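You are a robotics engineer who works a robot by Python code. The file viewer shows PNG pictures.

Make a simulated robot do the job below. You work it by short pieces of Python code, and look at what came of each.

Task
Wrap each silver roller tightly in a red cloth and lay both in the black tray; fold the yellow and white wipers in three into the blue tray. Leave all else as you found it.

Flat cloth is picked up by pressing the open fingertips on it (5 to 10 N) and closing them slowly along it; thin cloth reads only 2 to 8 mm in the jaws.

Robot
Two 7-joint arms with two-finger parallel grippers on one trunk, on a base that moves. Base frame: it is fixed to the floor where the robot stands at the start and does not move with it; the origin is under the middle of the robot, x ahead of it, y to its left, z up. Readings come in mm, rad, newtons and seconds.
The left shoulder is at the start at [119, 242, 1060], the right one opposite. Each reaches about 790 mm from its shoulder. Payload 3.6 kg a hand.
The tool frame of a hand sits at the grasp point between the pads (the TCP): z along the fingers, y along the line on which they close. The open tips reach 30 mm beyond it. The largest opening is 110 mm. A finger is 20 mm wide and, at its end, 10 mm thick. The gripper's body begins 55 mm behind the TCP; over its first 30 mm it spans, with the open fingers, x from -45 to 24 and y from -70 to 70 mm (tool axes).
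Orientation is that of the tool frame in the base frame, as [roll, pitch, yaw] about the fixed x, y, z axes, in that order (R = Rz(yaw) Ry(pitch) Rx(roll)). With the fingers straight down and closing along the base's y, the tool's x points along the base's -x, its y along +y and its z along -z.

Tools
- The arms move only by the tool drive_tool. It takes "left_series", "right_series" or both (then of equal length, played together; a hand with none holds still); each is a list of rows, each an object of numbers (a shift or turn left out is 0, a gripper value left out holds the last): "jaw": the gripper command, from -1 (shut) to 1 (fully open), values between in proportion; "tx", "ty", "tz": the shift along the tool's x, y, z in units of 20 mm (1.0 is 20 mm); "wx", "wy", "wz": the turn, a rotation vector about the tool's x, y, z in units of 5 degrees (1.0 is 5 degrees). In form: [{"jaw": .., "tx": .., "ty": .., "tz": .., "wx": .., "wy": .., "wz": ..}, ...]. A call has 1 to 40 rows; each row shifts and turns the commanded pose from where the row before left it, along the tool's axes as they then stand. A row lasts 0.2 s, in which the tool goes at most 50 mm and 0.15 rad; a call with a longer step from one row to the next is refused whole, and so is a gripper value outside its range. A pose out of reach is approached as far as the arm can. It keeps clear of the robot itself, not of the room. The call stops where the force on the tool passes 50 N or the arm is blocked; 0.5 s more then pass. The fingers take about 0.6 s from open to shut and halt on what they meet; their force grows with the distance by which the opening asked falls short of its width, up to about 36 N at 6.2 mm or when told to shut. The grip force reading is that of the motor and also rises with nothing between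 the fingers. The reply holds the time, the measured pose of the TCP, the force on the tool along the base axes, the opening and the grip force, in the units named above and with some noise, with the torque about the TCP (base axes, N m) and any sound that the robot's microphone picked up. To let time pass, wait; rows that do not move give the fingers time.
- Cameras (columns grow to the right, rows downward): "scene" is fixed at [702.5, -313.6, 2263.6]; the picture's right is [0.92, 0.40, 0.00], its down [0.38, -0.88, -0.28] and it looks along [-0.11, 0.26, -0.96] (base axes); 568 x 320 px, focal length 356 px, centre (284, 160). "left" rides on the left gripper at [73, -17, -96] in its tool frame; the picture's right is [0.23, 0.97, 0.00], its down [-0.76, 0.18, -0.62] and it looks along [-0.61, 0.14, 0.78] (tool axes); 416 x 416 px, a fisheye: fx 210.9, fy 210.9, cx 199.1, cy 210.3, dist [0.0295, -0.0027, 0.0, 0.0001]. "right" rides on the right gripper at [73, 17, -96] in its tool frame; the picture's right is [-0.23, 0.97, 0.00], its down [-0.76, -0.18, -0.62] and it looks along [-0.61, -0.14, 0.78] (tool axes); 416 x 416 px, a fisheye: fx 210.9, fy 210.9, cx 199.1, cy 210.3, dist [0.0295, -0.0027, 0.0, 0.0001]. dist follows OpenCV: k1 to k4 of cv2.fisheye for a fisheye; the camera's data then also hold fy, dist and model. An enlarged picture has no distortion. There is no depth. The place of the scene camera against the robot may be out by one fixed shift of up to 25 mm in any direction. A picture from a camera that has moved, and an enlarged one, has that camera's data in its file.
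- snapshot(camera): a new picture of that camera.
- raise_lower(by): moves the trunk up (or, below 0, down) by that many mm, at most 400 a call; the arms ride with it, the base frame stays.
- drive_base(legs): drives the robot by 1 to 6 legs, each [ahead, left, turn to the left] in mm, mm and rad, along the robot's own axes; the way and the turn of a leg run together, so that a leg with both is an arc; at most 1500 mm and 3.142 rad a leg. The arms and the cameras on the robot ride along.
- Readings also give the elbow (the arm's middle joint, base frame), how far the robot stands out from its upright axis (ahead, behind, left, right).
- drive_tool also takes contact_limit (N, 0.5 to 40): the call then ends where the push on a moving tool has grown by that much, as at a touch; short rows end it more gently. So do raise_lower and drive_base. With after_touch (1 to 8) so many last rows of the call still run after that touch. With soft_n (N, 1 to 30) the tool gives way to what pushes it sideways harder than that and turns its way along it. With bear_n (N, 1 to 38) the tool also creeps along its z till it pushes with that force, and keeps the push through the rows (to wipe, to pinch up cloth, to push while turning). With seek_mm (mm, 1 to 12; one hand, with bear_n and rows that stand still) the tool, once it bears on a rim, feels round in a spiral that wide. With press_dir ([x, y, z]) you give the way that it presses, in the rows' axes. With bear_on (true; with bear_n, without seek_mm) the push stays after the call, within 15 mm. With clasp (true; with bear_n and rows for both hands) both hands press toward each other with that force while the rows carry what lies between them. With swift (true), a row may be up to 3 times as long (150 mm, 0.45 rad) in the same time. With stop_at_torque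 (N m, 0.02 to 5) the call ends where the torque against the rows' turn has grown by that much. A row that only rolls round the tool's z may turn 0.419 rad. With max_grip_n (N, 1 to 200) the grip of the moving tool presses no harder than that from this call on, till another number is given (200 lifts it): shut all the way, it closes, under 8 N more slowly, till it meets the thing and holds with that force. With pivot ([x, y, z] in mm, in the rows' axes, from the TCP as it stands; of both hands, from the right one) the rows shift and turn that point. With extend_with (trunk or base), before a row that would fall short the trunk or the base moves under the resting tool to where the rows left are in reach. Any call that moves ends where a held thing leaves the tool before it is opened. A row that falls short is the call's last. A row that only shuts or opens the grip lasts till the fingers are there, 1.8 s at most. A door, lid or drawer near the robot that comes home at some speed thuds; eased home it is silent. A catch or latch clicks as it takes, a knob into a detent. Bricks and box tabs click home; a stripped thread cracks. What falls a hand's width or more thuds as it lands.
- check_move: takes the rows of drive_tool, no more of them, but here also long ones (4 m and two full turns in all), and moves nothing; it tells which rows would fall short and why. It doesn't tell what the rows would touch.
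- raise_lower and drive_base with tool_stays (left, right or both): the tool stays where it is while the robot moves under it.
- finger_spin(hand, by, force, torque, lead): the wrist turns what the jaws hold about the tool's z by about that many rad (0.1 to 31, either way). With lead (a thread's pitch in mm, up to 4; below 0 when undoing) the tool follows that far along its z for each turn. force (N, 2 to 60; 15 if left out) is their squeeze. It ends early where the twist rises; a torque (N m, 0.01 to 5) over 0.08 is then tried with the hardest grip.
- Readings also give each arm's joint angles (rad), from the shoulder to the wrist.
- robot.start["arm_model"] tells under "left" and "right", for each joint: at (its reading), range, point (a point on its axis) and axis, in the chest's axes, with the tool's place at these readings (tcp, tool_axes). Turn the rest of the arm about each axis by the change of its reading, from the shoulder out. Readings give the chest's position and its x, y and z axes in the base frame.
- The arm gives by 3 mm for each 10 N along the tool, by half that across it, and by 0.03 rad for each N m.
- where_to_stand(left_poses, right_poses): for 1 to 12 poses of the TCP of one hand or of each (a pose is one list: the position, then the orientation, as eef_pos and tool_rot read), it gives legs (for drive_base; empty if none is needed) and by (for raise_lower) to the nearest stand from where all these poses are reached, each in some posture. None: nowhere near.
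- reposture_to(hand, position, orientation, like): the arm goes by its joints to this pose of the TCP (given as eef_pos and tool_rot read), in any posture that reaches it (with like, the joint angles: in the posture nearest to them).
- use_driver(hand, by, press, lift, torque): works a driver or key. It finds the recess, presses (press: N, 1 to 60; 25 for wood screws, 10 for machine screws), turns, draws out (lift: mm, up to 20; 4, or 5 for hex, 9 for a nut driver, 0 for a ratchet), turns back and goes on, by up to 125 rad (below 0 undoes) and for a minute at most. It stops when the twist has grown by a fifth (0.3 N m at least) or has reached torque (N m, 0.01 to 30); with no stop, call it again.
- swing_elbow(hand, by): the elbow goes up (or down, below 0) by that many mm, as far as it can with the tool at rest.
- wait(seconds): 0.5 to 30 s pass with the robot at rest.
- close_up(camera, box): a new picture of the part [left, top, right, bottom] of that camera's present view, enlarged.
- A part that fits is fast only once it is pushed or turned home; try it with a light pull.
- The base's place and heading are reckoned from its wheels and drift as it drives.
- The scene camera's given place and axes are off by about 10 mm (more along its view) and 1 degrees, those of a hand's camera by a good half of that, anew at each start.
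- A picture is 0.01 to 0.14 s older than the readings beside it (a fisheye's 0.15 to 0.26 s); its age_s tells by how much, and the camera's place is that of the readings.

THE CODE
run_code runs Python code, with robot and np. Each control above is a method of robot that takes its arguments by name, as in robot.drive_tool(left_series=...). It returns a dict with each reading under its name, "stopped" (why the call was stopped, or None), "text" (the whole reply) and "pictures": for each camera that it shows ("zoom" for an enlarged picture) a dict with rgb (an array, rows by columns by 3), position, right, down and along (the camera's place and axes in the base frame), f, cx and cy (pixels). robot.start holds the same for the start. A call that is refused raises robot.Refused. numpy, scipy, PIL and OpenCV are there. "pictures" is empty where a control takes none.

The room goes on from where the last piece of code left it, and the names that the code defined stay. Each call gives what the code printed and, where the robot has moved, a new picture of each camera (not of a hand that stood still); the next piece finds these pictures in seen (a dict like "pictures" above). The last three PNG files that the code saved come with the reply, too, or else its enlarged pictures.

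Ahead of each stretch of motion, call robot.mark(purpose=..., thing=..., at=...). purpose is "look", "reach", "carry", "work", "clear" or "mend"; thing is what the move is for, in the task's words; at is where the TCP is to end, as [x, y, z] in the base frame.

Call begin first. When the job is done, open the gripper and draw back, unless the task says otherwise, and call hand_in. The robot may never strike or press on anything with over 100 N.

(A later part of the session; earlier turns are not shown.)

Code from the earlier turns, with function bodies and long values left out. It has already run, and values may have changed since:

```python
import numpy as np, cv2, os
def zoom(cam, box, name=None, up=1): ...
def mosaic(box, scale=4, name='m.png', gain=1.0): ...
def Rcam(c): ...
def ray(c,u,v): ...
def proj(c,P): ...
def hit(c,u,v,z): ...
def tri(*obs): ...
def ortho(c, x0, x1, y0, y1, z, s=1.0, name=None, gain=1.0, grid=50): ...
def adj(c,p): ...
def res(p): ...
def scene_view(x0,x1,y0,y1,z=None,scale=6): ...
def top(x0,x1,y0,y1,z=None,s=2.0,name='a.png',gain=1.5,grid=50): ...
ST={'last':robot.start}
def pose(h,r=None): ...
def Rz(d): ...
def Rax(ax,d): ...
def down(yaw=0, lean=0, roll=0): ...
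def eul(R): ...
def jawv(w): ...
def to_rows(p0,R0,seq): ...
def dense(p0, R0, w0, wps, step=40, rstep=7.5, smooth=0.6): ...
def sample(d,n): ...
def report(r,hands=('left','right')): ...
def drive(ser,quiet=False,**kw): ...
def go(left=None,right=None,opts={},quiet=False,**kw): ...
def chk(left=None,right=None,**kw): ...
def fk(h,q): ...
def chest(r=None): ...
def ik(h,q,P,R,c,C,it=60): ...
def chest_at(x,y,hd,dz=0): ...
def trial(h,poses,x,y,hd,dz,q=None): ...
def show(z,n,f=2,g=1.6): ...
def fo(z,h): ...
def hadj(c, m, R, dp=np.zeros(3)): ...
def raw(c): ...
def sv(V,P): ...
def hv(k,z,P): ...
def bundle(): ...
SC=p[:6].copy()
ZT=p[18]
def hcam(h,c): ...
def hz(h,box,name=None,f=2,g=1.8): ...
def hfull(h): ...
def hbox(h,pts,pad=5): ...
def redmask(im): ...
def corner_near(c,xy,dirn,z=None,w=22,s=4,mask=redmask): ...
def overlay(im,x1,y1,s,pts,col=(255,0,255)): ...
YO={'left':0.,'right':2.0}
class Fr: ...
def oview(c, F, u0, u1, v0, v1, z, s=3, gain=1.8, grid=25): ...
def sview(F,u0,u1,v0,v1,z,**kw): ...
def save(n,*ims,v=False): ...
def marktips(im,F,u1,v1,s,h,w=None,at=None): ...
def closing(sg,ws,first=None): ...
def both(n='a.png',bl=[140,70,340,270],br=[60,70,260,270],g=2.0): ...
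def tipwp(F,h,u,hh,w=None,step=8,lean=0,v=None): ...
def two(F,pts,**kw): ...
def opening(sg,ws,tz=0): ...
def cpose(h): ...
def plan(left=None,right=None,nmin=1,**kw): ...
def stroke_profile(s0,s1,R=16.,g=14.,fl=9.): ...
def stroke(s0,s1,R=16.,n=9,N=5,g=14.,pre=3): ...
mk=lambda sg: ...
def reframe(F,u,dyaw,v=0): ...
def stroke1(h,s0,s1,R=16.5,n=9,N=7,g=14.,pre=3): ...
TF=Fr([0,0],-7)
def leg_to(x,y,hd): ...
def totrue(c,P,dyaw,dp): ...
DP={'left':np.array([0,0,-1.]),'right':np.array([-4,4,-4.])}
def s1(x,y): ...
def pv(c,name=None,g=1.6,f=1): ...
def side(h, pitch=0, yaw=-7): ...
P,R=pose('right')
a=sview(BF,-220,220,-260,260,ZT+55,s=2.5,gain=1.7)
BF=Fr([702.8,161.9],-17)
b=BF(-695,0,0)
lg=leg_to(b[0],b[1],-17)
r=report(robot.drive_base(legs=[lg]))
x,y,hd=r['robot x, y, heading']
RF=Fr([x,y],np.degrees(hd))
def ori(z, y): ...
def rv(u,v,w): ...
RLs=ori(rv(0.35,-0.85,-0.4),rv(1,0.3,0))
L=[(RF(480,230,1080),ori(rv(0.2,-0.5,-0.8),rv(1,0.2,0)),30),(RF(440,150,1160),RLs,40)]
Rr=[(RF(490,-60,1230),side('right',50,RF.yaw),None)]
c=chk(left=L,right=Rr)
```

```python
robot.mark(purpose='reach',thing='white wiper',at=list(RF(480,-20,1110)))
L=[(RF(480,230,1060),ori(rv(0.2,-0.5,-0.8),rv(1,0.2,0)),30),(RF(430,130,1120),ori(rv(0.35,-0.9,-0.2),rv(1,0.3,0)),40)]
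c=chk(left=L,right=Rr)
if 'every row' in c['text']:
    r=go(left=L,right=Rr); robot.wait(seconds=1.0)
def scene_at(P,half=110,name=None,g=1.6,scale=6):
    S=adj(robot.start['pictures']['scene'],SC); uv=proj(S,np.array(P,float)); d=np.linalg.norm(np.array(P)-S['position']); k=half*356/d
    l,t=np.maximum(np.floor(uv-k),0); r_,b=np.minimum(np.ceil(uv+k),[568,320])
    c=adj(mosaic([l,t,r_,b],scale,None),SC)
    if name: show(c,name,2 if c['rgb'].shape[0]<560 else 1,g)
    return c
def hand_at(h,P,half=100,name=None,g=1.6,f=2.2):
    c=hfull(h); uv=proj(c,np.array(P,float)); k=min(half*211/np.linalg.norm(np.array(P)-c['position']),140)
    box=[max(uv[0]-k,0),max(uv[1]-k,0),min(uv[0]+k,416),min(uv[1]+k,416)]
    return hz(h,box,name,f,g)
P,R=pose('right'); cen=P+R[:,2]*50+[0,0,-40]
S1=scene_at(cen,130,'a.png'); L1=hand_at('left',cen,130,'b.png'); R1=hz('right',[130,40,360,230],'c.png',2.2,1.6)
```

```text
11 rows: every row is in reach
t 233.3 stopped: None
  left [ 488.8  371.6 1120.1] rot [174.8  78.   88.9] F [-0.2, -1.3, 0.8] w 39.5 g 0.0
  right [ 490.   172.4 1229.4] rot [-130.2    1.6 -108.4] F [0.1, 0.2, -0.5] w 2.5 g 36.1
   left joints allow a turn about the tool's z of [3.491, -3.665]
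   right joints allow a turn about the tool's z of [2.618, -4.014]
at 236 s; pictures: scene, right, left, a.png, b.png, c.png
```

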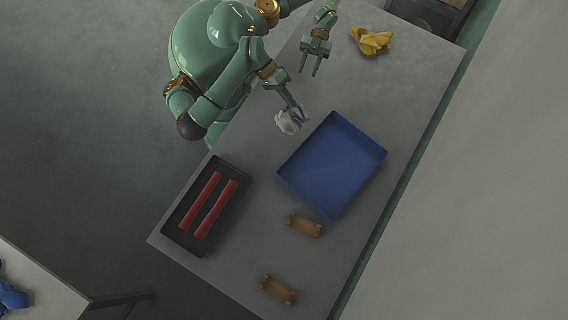

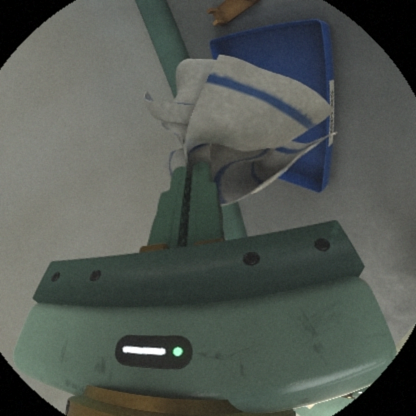

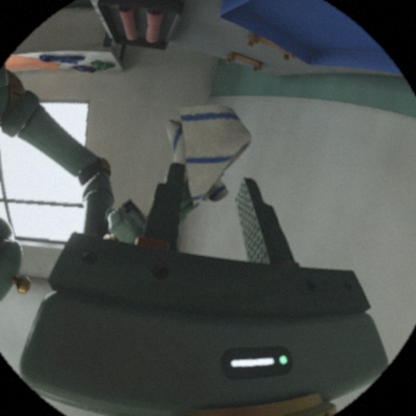

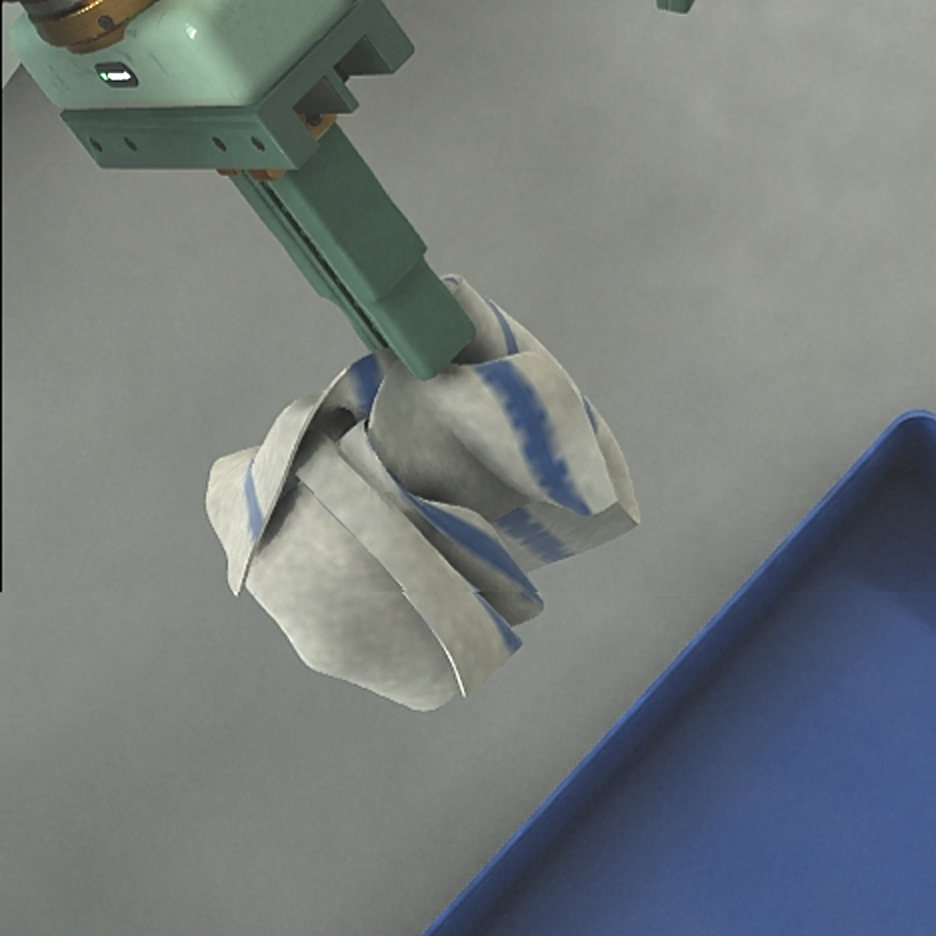

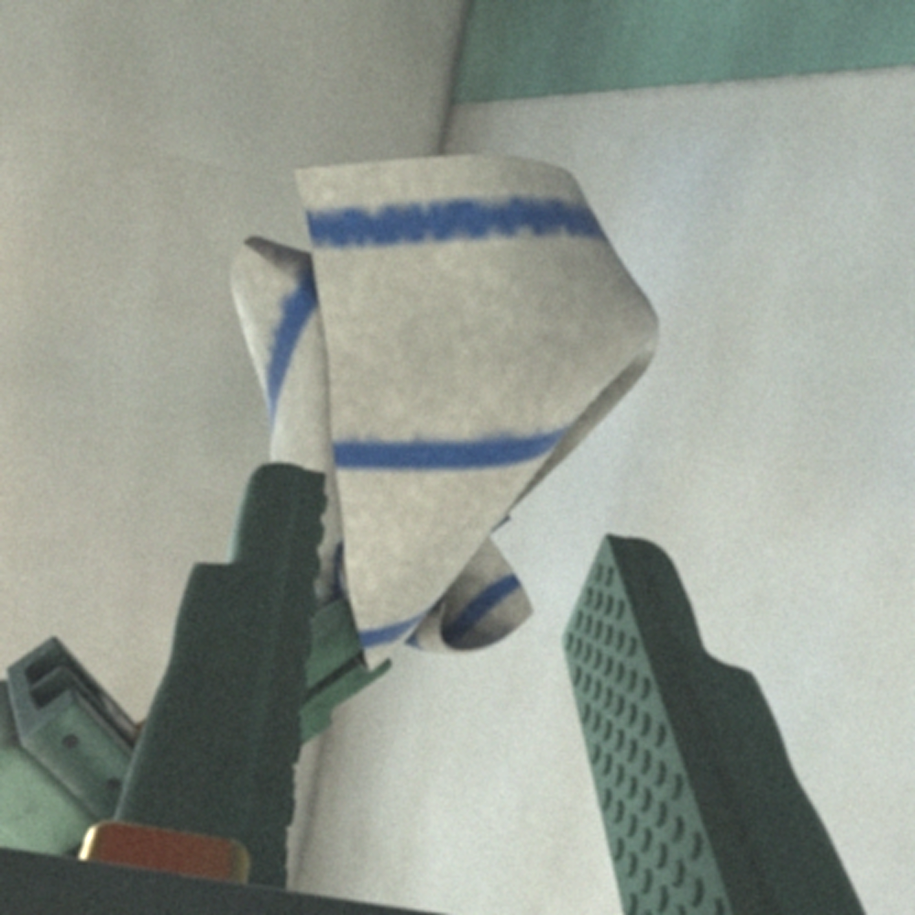

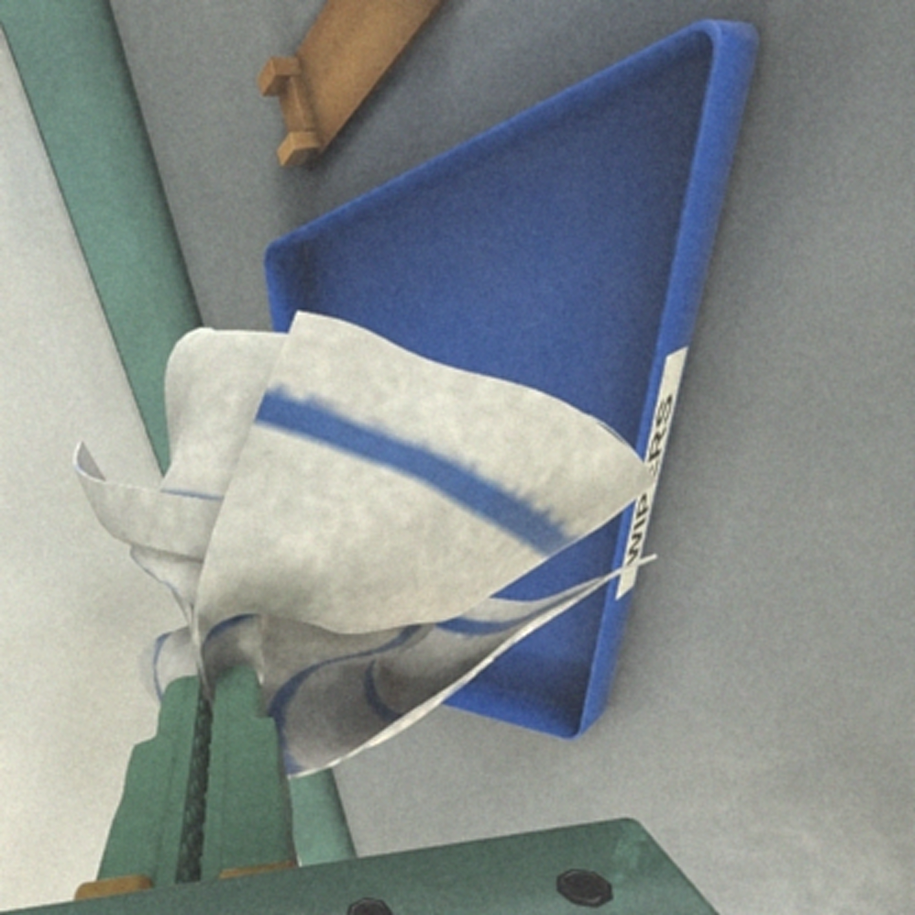

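```python
import inspect
print(pose('left'),pose('right'))
```

```text
(array([ 488.8,  371.6, 1120.1]), array([[ 0.  ,  1.  ,  0.07],
       [ 0.21,  0.07, -0.98],
       [-0.98,  0.02, -0.21]])) (array([ 490. ,  172.4, 1229.4]), array([[-0.32, -0.61,  0.73],
       [-0.95,  0.22, -0.22],
       [-0.03, -0.76, -0.64]]))
at 236 s; pictures: none, as the robot has not moved
```

```python
Lf=hfull('left'); Rf=hfull('right')
save('a.png',show(Lf,None,2.2,1.6),show(Rf,None,2.2,1.6))
S=scene_at([490,190,1100],260,'b.png')
print(ST['last']['text'])
```

```text
time_s: 233.3
left_eef_pos: [488.8, 371.6, 1120.1]
left_tool_rot: [3.051, 1.361, 1.552]
left_ft_force: [-0.2, -1.3, 0.8]
left_ft_torque: [0.18, 0.0, 0.04]
left_gripper_width: 39.5
left_grip_force: 0.0
left_joint angles: [1.744, 1.319, -1.037, 2.416, 2.162, -0.595, 0.01]
left_elbow: [409.9, 822.8, 1066.1]
right_eef_pos: [490.0, 172.4, 1229.4]
right_tool_rot: [-2.272, 0.028, -1.892]
right_ft_force: [0.1, 0.2, -0.5]
right_ft_torque: [0.0, 0.01, -0.04]
right_gripper_width: 2.5
right_grip_force: 36.1
right_joint angles: [2.564, 0.398, -1.339, 1.847, 2.267, -2.22, 0.679]
right_elbow: [267.2, -46.9, 1262.9]
left joints allow a turn about the tool's z of: [3.491, -3.665]
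right joints allow a turn about the tool's z of: [2.618, -4.014]
trunk travel left (down, up): [-180.0, 583.0]
robot x, y, heading: [39.9, 373.5, -0.298]
stands out: [520.0, 320.0, 610.0, 400.0]
chest position: [136.8, 344.4, 1067.1]
chest axes: [[0.9194, -0.281, -0.2752], [0.2923, 0.9563, -0.0001], [0.2632, -0.0803, 0.9614]]
at 237 s; pictures: a.png, b.png
```

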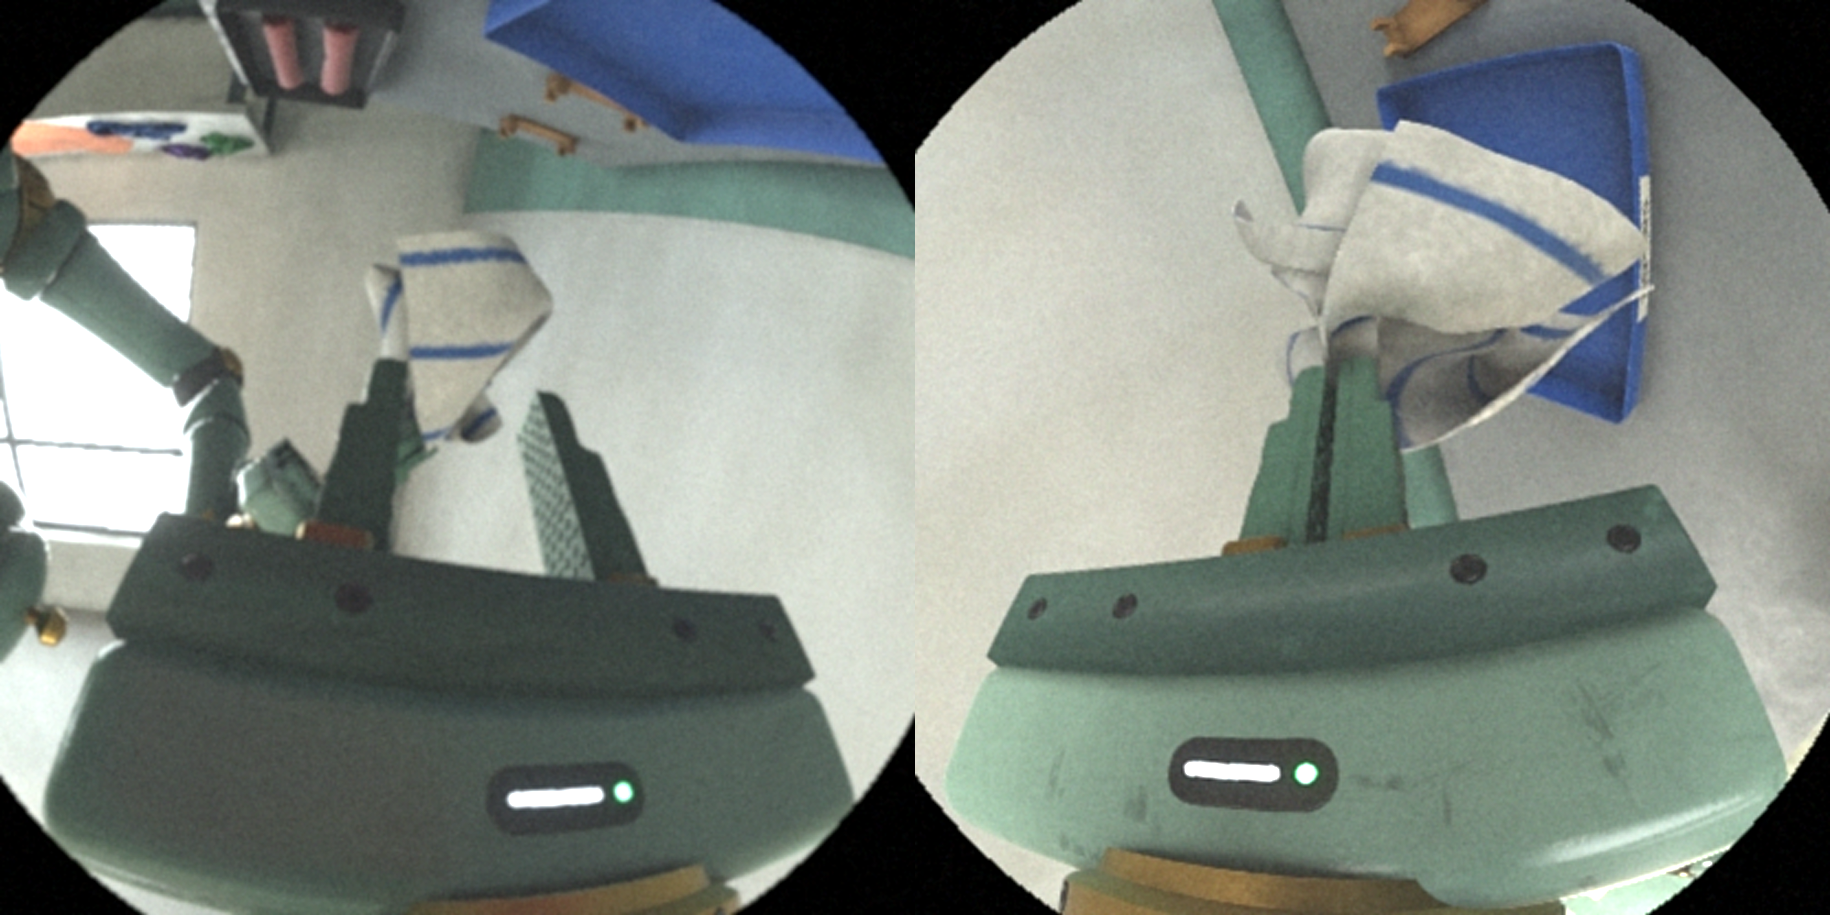

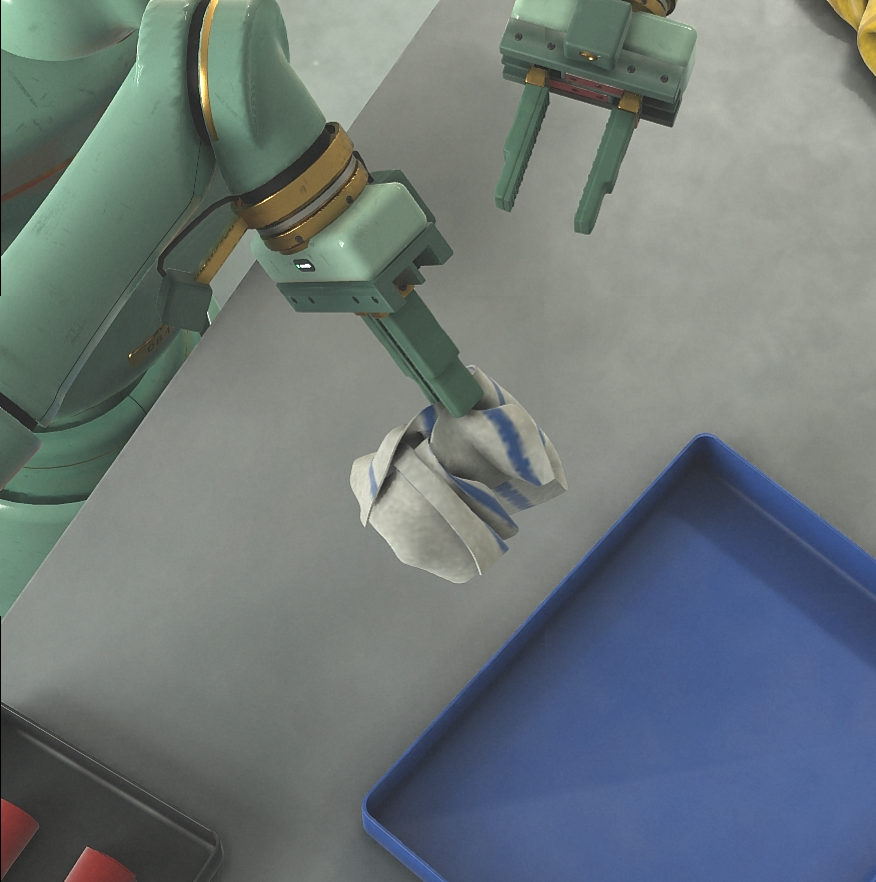

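```python
L1=hz('left',[150,85,275,210]); R1=hz('right',[130,40,350,260])
save('a.png',show(L1,None,2.2,1.6),show(R1,None,2.2,1.6))
S1=scene_at([505,150,1150],120,'b.png')
print(L1['rgb'].shape,R1['rgb'].shape,S1['rgb'].shape)
```

```text
(416, 416, 3) (416, 416, 3) (426, 432, 3)
at 237 s; pictures: a.png, b.png
```

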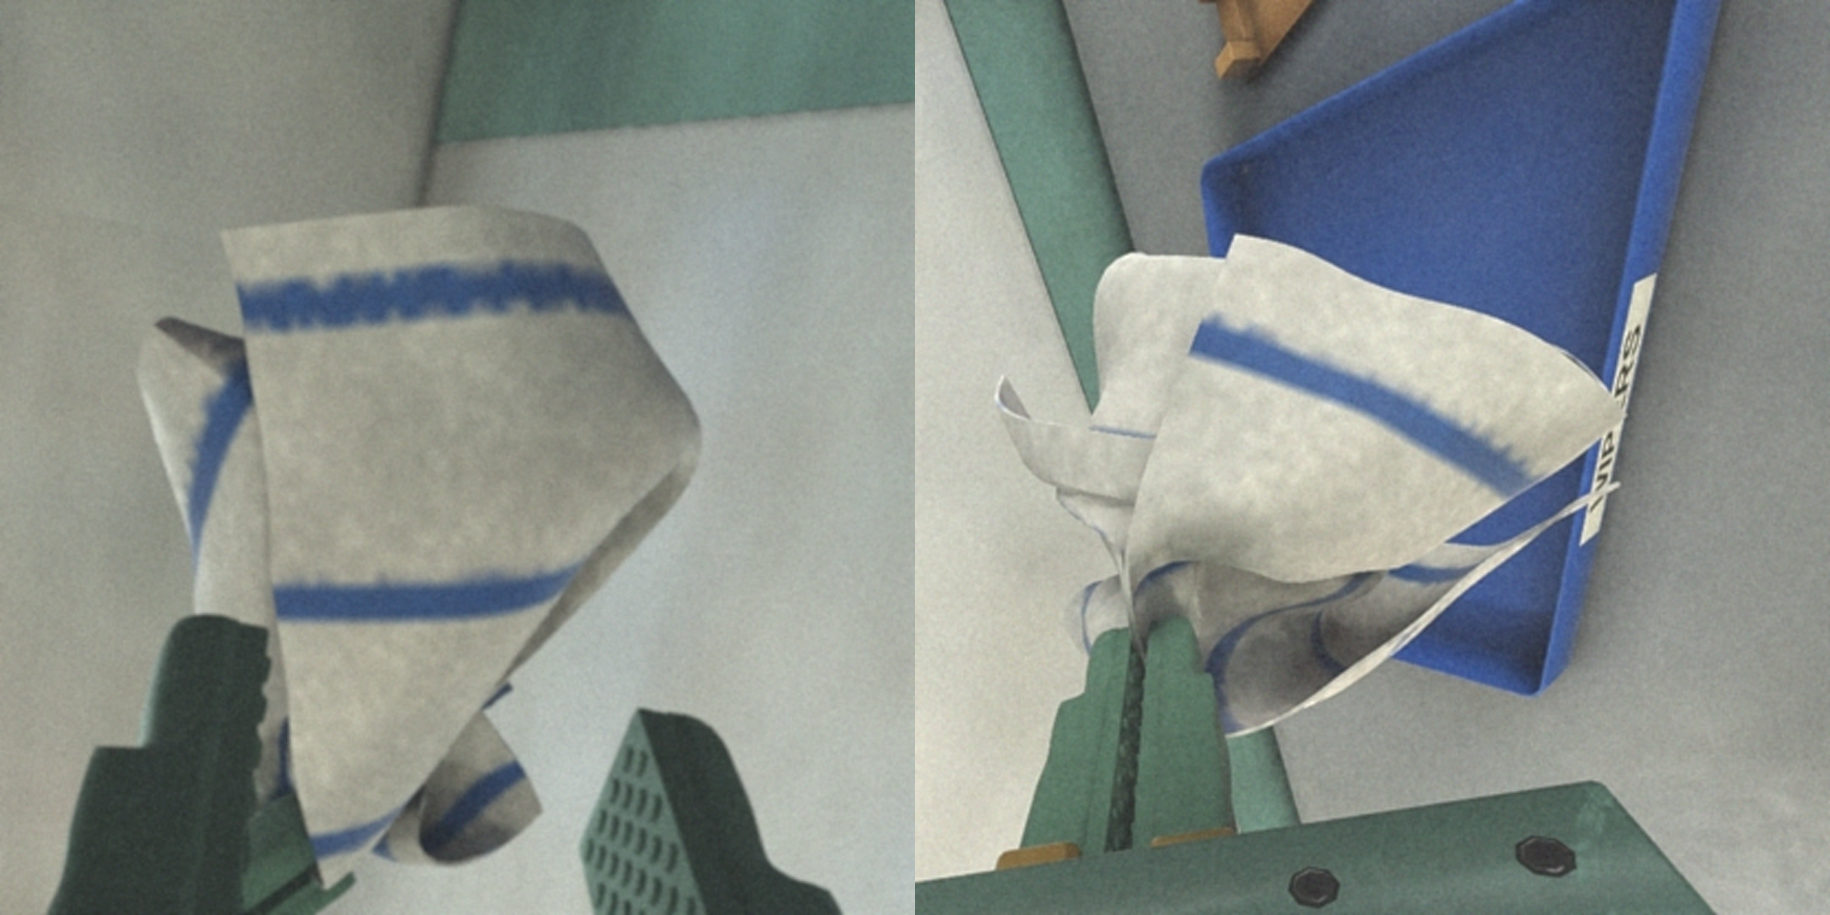

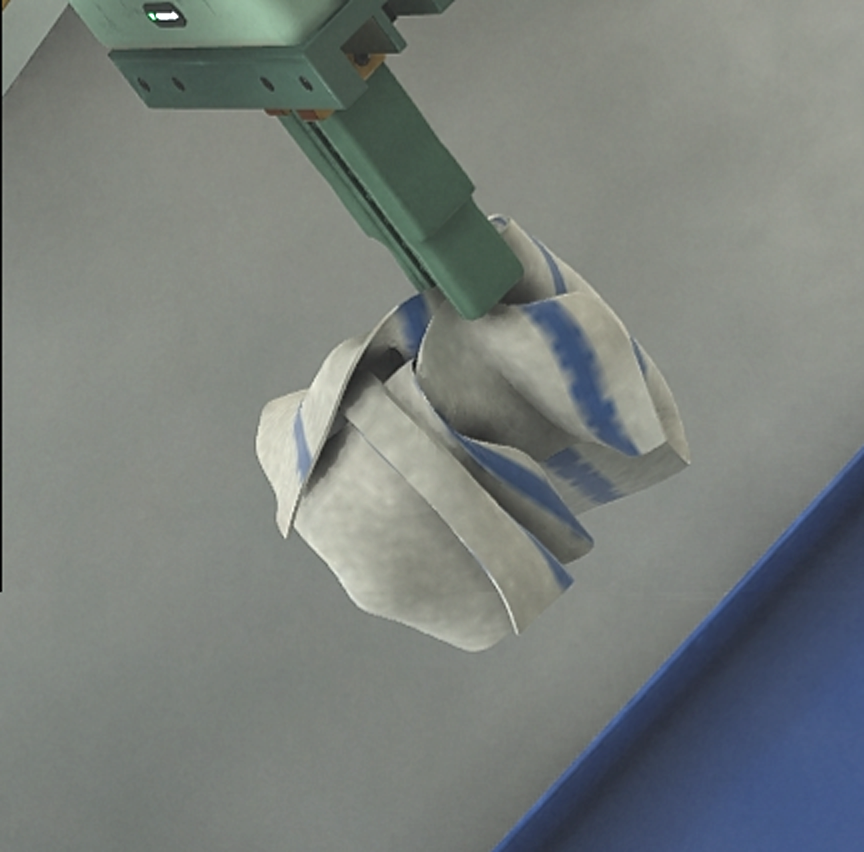

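```python
Pr=pose('right')[0]
R1t=totrue(R1,Pr,2,DP['right'])
k=2.2
A,e=tri((L1,222/k,230/k),(R1t,(1618-915)/k,487/k)); print('A',A.round(1),e,RF.inv(A))
A2,e=tri((L1,222/k,230/k),(R1,(1618-915)/k,487/k)); print('A raw',A2.round(1),e)
# stripe 3 on the edge
P3,e=tri((L1,310/k,843/k),(R1t,(1232-915)/k,728/k)); print('s3',P3.round(1),e)
P2,e=tri((L1,276/k,603/k),(R1t,(1408-915)/k,640/k)); print('s2',P2.round(1),e)
for P in (A,P3,P2): print(proj(S1,P)*2)
# points of the bottom edge: assume a level edge
for uv in [(300,220),(380,212),(470,205),(580,228)]:
    print(uv,[hit(L1,uv[0]/k,uv[1]/k,A[2]+dz).round(0) for dz in (-10,0,10)])
print(L1['position'],R1t['position'])
B,e=tri((S1,287/2,537/2),(R1t,(1236-915)/k,235/k)); print('B',B.round(1),e)
for q in [(688,463),(517,633)]:
    for rq in [(1000,375),(1135,252)]:
        print(q,rq,tri((S1,q[0]/2,q[1]/2),(R1t,(rq[0]-915)/k,rq[1]/k)))
    print(q,'L',tri((S1,q[0]/2,q[1]/2),(L1,540/k,812/k)))
```

```text
A [ 461.9  189.7 1071.2] [0.2, 0.2] [ 457.34  -51.74 1071.22]
A raw [ 464.5  186.9 1072.3] [3.0, 3.0]
s3 [ 502.4  196.7 1194.2] [0.9, 0.9]
s2 [ 485.1  199.9 1139.4] [1.8, 1.8]
[346.66 372.34]
[491.07 214.44]
[434.36 271.37]
(300, 220) [array([ 500., -132., 1061.]), array([ 454.,  490., 1071.]), array([ 409., 1111., 1081.])]
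(380, 212) [array([ 494.,  170., 1061.]), array([ 454.,  483., 1071.]), array([ 415.,  797., 1081.])]
(470, 205) [array([ 492.,  276., 1061.]), array([ 454.,  481., 1071.]), array([ 416.,  686., 1081.])]
(580, 228) [array([ 506.,  285., 1061.]), array([ 454.,  481., 1071.]), array([ 402.,  677., 1081.])]
[ 455.15  476.57 1071.01] [ 380.34  133.72 1269.05]
B [ 484.4  100.1 1159.2] [0.0, 0.0]
(688, 463) (1000, 375) (array([ 569.92,  118.09, 1195.32]), [31.7, 31.7])
(688, 463) (1135, 252) (array([ 553.92,  120.63, 1161.78]), [47.5, 47.5])
(688, 463) L (array([ 576.54,  148.25, 1195.94]), [4.4, 4.4])
(517, 633) (1000, 375) (array([ 557.01,   90.68, 1184.95]), [0.3, 0.3])
(517, 633) (1135, 252) (array([ 545.02,   91.95, 1144.52]), [14.8, 14.8])
(517, 633) L (array([ 576.82,   83.98, 1217.07]), [16.9, 16.9])
at 237 s; pictures: none, as the robot has not moved
```

```python
s1L=[(245,308),(280,306),(320,303),(360,298),(400,293),(450,287),(500,283),(540,285),(580,290),(615,300)]
for rq in [(1455,572),(1420,572),(1395,568)]:
    res=[(tri((L1,u/k,v/k),(R1t,(rq[0]-915)/k,rq[1]/k)),(u,v)) for u,v in s1L]
    b=min(res,key=lambda r:r[0][1][0]); print(rq,b[0][0].round(0),b[0][1],b[1])
s2L=[(276,603),(320,604),(360,603),(400,602),(450,600),(500,596),(540,588),(575,575)]
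for rq in [(1338,665),(1320,630),(1335,600)]:
    res=[(tri((L1,u/k,v/k),(R1t,(rq[0]-915)/k,rq[1]/k)),(u,v)) for u,v in s2L]
    b=min(res,key=lambda r:r[0][1][0]); print(rq,b[0][0].round(0),b[0][1],b[1])
eL=[(260,225),(300,220),(340,216),(380,212),(420,208),(470,205),(520,213),(580,228)]
for rq in [(1540,532),(1500,545),(1455,543)]:
    res=[(tri((L1,u/k,v/k),(R1t,(rq[0]-915)/k,rq[1]/k)),(u,v)) for u,v in eL]
    b=min(res,key=lambda r:r[0][1][0]); print(rq,b[0][0].round(0),b[0][1],b[1])
print([ (j['range']) for j in robot.start['arm_model']['left']['joints']] if 'joints' in robot.start['arm_model']['left'] else robot.start['arm_model']['left'])
```

```text
(1455, 572) [ 515.  208. 1070.] [1.3, 1.3] (500, 283)
(1420, 572) [ 530.  207. 1068.] [1.3, 1.3] (580, 290)
(1395, 568) [ 539.  203. 1069.] [2.2, 2.2] (615, 300)
(1338, 665) [ 539.  222. 1117.] [0.5, 0.5] (575, 575)
(1320, 630) [ 531.  202. 1128.] [0.4, 0.4] (500, 596)
(1335, 600) [ 512.  188. 1136.] [0.1, 0.1] (400, 602)
(1540, 532) [ 489.  202. 1062.] [0.3, 0.3] (380, 212)
(1500, 545) [ 505.  206. 1058.] [0.0, 0.0] (470, 205)
(1455, 543) [ 526.  203. 1056.] [2.0, 2.0] (580, 228)
{'at': [2.10347, 0.62308, -1.55212, 2.00713, 2.49338, -2.00207, 2.05879], 'range': [[-1.15192, 2.96706], [-0.40143, 2.56563], [-2.56563, 2.56563], [0.03491, 2.51327], [-2.86234, 2.86234], [-2.86234, 2.86234], [-3.00197, 3.00197]], 'point': [[19.2, 173.7, 0.1], [19.2, 241.8, 0.1], [84.7, 296.4, 38.8], [251.8, 400.2, 138.1], [290.3, 315.0, 162.9], [319.9, 122.6, 184.2], [334.9, 122.6, 131.3]], 'axis': [[0.0, -1.0, 0.0001], [-0.5085, 0.0001, 0.8611], [-0.6993, -0.5836, -0.4129], [0.5178, -0.0153, -0.8554], [-0.1511, 0.9825, -0.1091], [-0.8733, 0.4048, 0.2711], [-0.2741, 0.0002, 0.9617]], 'slides': [False, False, False, False, False, False, False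], 'tcp': [371.9, 122.6, 1.5], 'tool_axes': [[-0.9617, -0.0016, -0.2741], [-0.0015, 1.0, -0.0006], [0.2741, -0.0002, -0.9617]]}
at 237 s; pictures: none, as the robot has not moved
```

```python
Pr,Rr=pose('right')
zf=np.array([0.88,0.37,-0.31]); zf/=np.linalg.norm(zf); ef=np.array([23,10,68.]); ef-=zf*(ef@zf); ef/=np.linalg.norm(ef)
RA=np.c_[-ef,np.cross(zf,-ef),zf]
print(RA.round(2),np.linalg.det(RA))
def cfg(psi,uv,zr=1229,mis=0):
    Pn=RF(uv[0],uv[1],zr); Rm=Rz(psi); An=Pn+Rm@(A-Pr); Rl=Rz(mis)@Rm@RA
    G=An+Rm@(ef*14)+Rl[:,2]*(-5)
    return Pn,Rm@Rr,An,G,Rl
for psi,uv in [(-45,(540,-100)),(-60,(520,-120)),(-75,(500,-120))]:
    Pn,Rn,An,G,Rl=cfg(psi,uv,1260,-10)
    print(psi,uv,RF.inv(An).round(0))
    chk(left=[(G-Rl[:,2]*70,Rl,50),(G,Rl,50)],right=[(Pn,Rn,None)])
```

```text
[[-0.28 -0.39  0.88]
 [-0.12  0.92  0.37]
 [-0.95 -0.   -0.31]] 1.0
-45 (540, -100) [ 523.  -72. 1102.]
9 rows: left hand would fall short: row 2, 3, 4, 5, 6, 7 (row 2: joint 4 at its end (1 is at the shoulder); short by 13.0 mm and 0.07 rad; another posture of the arm reaches the last pose; with extend_with the robot looks for a place from which the rows are in reach)
-60 (520, -120) [ 511.  -88. 1102.]
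8 rows: every row is in reach
-75 (500, -120) [ 500.  -87. 1102.]
10 rows: right hand would fall short: row 8, 9, 10 (row 8: joint 1, 5 at its end (1 is at the shoulder); short by 6.0 mm and 0.122 rad; the last pose is in reach with the trunk moved by 50.0 mm; with extend_with the robot looks for a place from which the rows are in reach)
at 237 s; pictures: scene
```

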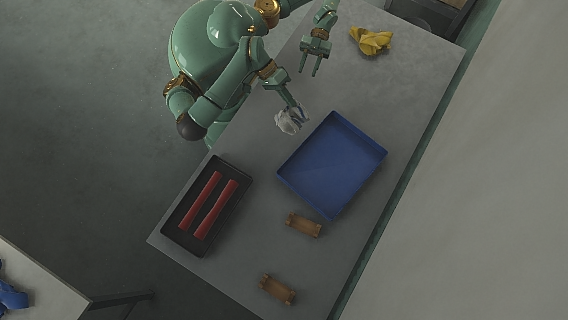

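```python
Pn,Rn,An,G,Rl=cfg(-60,(520,-120),1260,-8)
robot.mark(purpose='reach',thing='white wiper',at=list(map(float,G.round(0))))
go(left=[(G-Rl[:,2]*70,Rl,46)],right=[(Pn,Rn,None)],nmin=12)
L2=hand_at('left',An+[0,0,25],75); R2=hand_at('right',An+[0,0,60],130)
save('a.png',show(L2,None,2.2,1.6),show(R2,None,2.2,1.6))
print(proj(L2,An)*2.2,proj(totrue(R2,pose('right')[0],2,DP['right']),An)*2.2+[915,0])
```

```text
t 238.8 stopped: None
  left [ 479.6  309.1 1126.9] rot [-179.6   76.2  107.9] F [-0.2, -1.6, 0.5] w 42.4 g 0.1
  right [ 495.1  144.6 1243.2] rot [-130.     1.6 -133.3] F [-0.5, 0.5, -1.0] w 2.5 g 35.9
   left hand out of reach, approached as far as the arm can row 5 (row 5: joint 4 at its end (1 is at the shoulder); short by 15.0 mm and 0.07 rad)
   left joints allow a turn about the tool's z of [4.712, -1.92]
   right joints allow a turn about the tool's z of [2.094, -4.363]
[506.71 365.76] [1267.23  570.94]
at 239 s; pictures: scene, right, left, a.png
```

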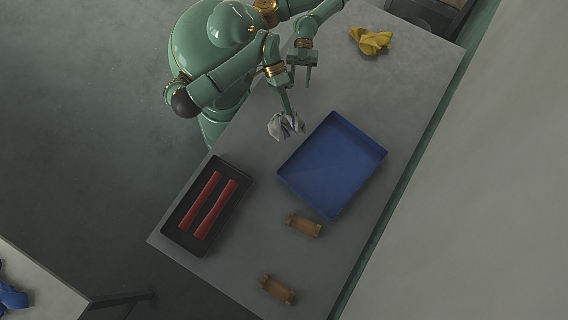

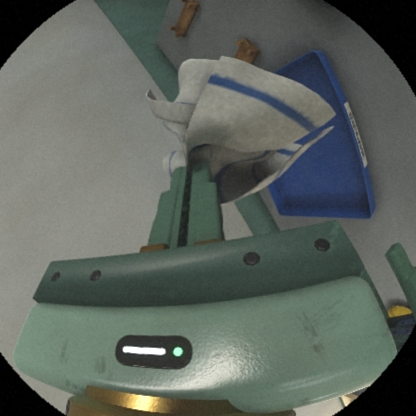

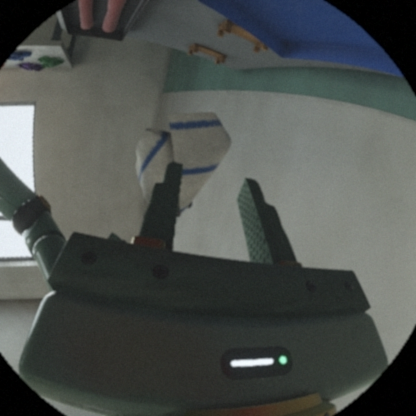

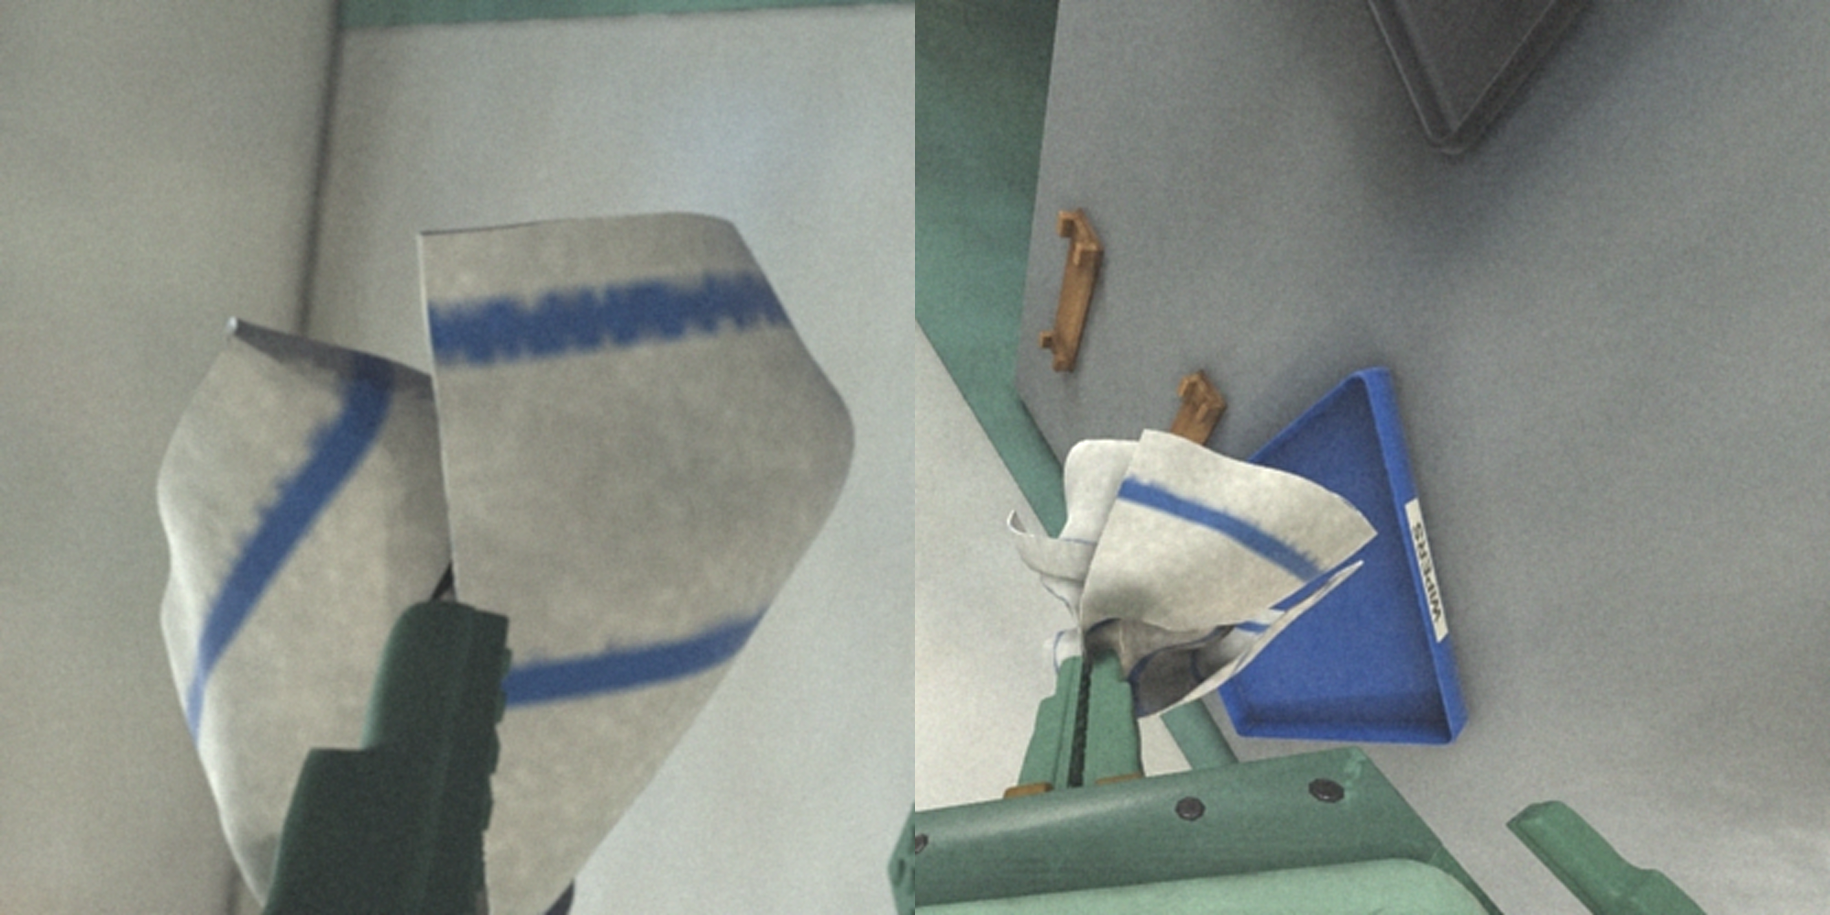

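```python
for uv in [(540,-130),(560,-140),(570,-160)]:
    Pn,Rn,An,G,Rl=cfg(-60,uv,1260,-8)
    print(uv); chk(left=[(G-Rl[:,2]*70,Rl,46),(G,Rl,46,20)],right=[(Pn,Rn,None)],nmin=16)
    chk(left=[(G-Rl[:,2]*70,Rl,46)],right=[(Pn,Rn,None)],nmin=8)
```

```text
(540, -130)
16 rows: every row is in reach
8 rows: every row is in reach
(560, -140)
16 rows: every row is in reach
8 rows: every row is in reach
(570, -160)
16 rows: every row is in reach
8 rows: every row is in reach
at 241 s; pictures: scene
```

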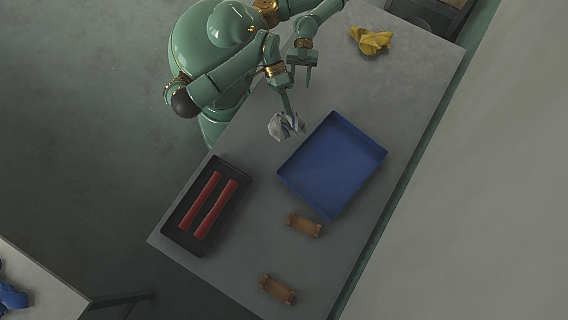

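```python
Pn,Rn,An,G,Rl=cfg(-60,(560,-140),1260,-8)
robot.mark(purpose='reach',thing='white wiper',at=list(map(float,G.round(0))))
go(left=[(G-Rl[:,2]*70,Rl,46)],right=[(Pn,Rn,None)],nmin=9)
L2=hand_at('left',An+[0,0,25],75); R2=hand_at('right',An+[0,0,60],110)
save('a.png',show(L2,None,2.2,1.6),show(R2,None,2.2,1.6))
R2t=totrue(R2,pose('right')[0],2,DP['right'])
print(proj(L2,An)*2.2,proj(R2t,An)*2.2+[915,0])
```

```text
t 243.3 stopped: None
  left [ 486.8  155.5 1138.4] rot [-179.    72.2  135.7] F [-0.5, -1.5, 0.3] w 42.4 g 0.1
  right [ 533.6   75.  1259.4] rot [-129.8    1.4 -168.3] F [-0.4, 0.3, -0.9] w 2.5 g 36.6
   left joints allow a turn about the tool's z of [5.236, -1.571]
   right joints allow a turn about the tool's z of [1.92, -4.363]
[472.97 378.13] [1386.21  564.62]
at 244 s; pictures: scene, right, left, a.png
```

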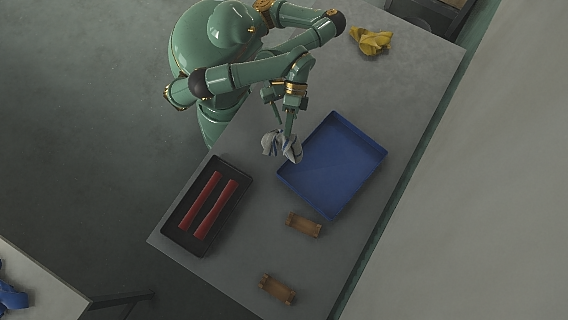

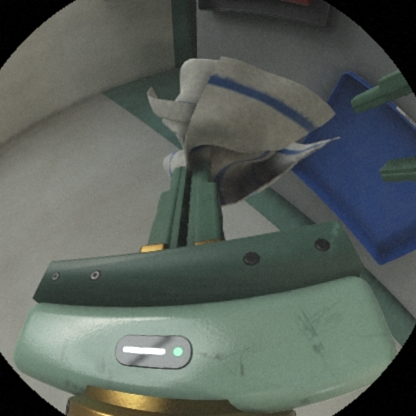

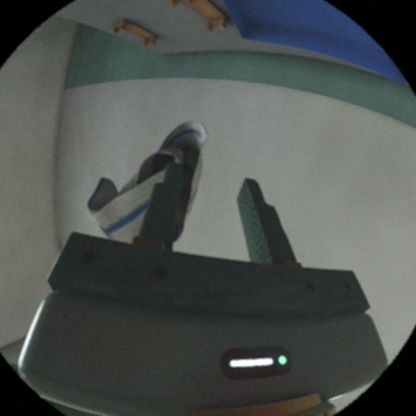

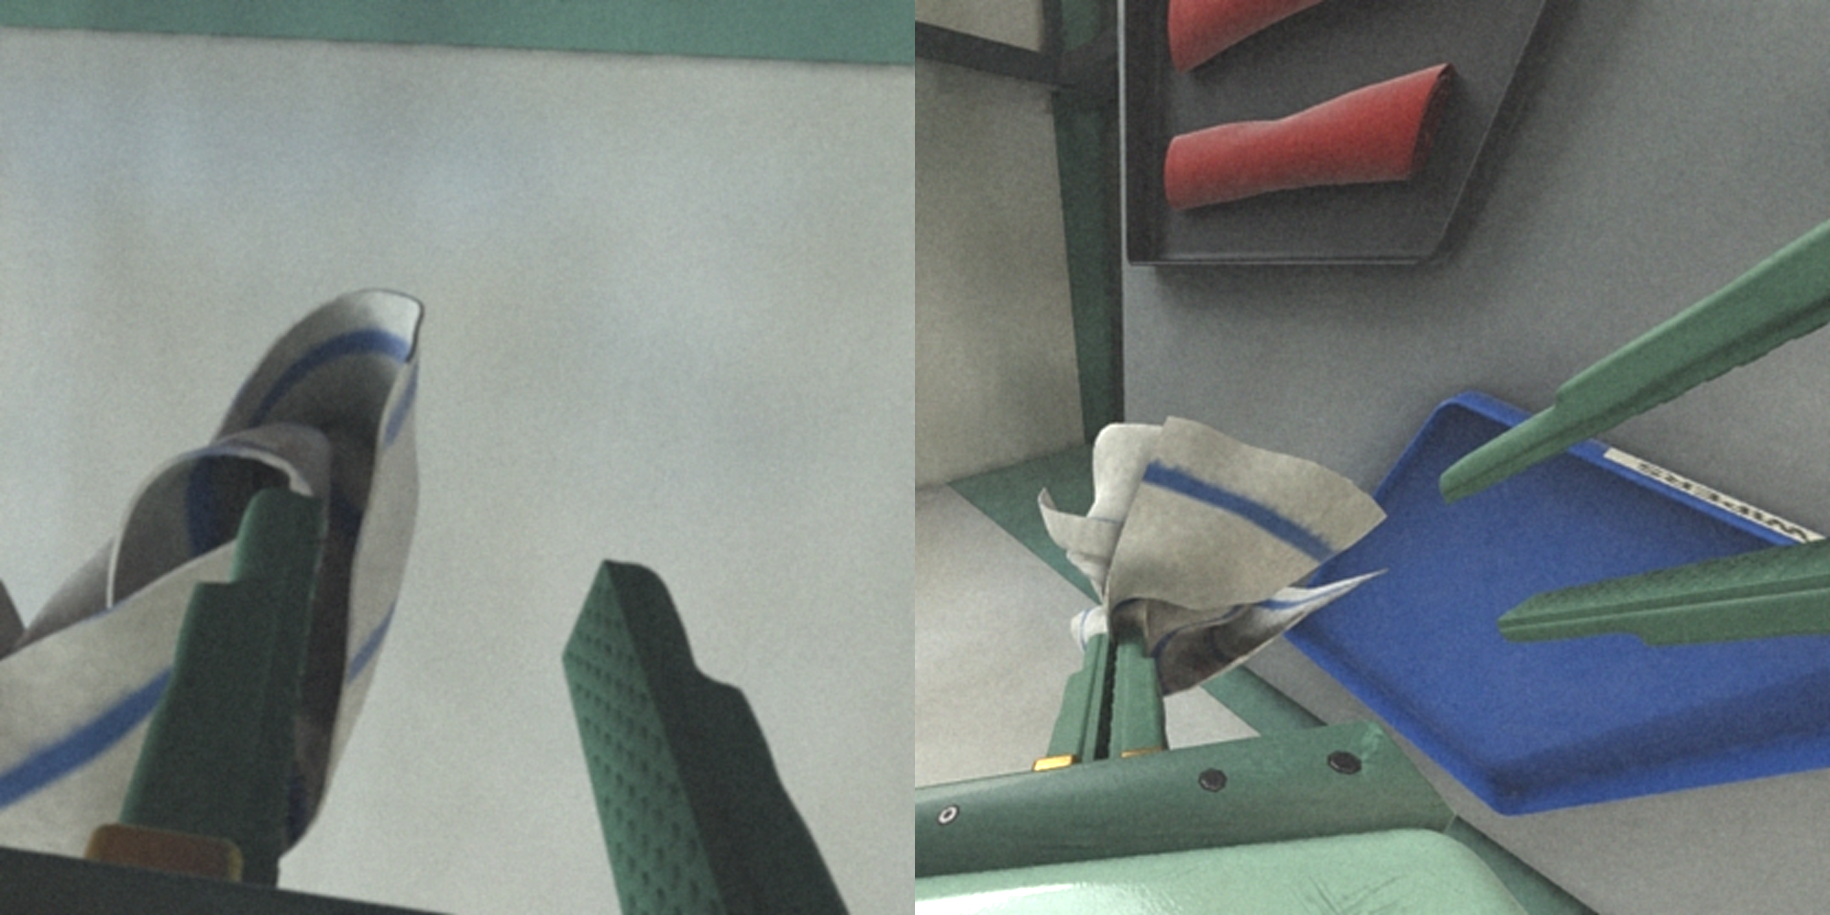

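```python
Pl,Rl_=pose('left')
A3,e=tri((L2,409/k,361/k),(R2t,(1388-915)/k,571/k)); print(A3.round(1),e,'tool',(Rl_.T@(A3-Pl)).round(1),'pred',(Rl_.T@(An-Pl)).round(1))
for a,b in [((383,440),(1335,598)),((350,678),(1250,660))]:
    P,e=tri((L2,a[0]/k,a[1]/k),(R2t,(b[0]-915)/k,b[1]/k)); print(e,(Rl_.T@(P-Pl)).round(1))
w=ST['last']['left_gripper_width']
for sg in(-1,1):
    for x in (-10,10):
        T=Pl+Rl_@np.array([x,sg*w/2,30]); print(sg,x,(proj(L2,T)*k).round(0),(proj(R2t,T)*k+[915,0]).round(0))
L3=hand_at('left',A3,35,'a.png',g=2.0)
print(proj(L3,A3)*2.2)
```

```text
[ 531.7  104.9 1102.8] [7.7, 7.7] tool [13.2 -3.5 75.1] pred [14.2  1.1 75.5]
[7.7, 7.7] [-7.9 -3.8 87.9]
[6.0, 6.0] [-67.6  -0.4  84.7]
-1 -10 [313. 596.] [1427.  503.]
-1 10 [337. 482.] [1470.  475.]
1 -10 [567. 646.] [1470.  609.]
1 10 [611. 541.] [1510.  581.]
[445.56 496.74]
at 245 s; pictures: a.png
```

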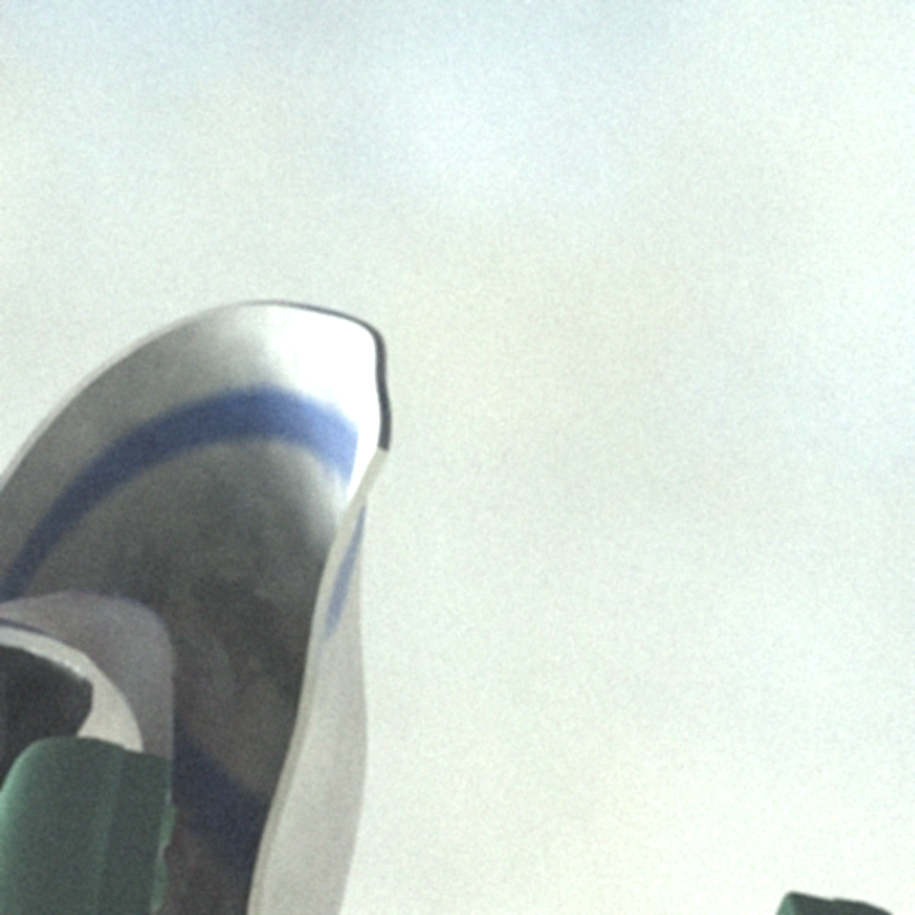

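```python
R3=hand_at('right',Pl+Rl_@np.array([0,0,50.]),55,'a.png',g=1.8)
R3t=totrue(R3,pose('right')[0],2,DP['right'])
im=show(R3,None,2.2,1.8).copy()
for sg in(-1,1):
    q=[proj(R3t,Pl+Rl_@np.array([x,sg*y,30.]))*k for x,y in ((10,w/2),(-10,w/2),(-10,w/2+10),(10,w/2+10))]
    cv2.polylines(im,[np.round(q).astype(np.int32)],True,(255,0,0),1)
    print(sg,np.round(q).tolist())
save('a.png',im)
```

```text
-1 [[423.0, 648.0], [364.0, 687.0], [349.0, 650.0], [409.0, 612.0]]
1 [[478.0, 793.0], [423.0, 831.0], [436.0, 863.0], [490.0, 825.0]]
at 245 s; pictures: a.png
```

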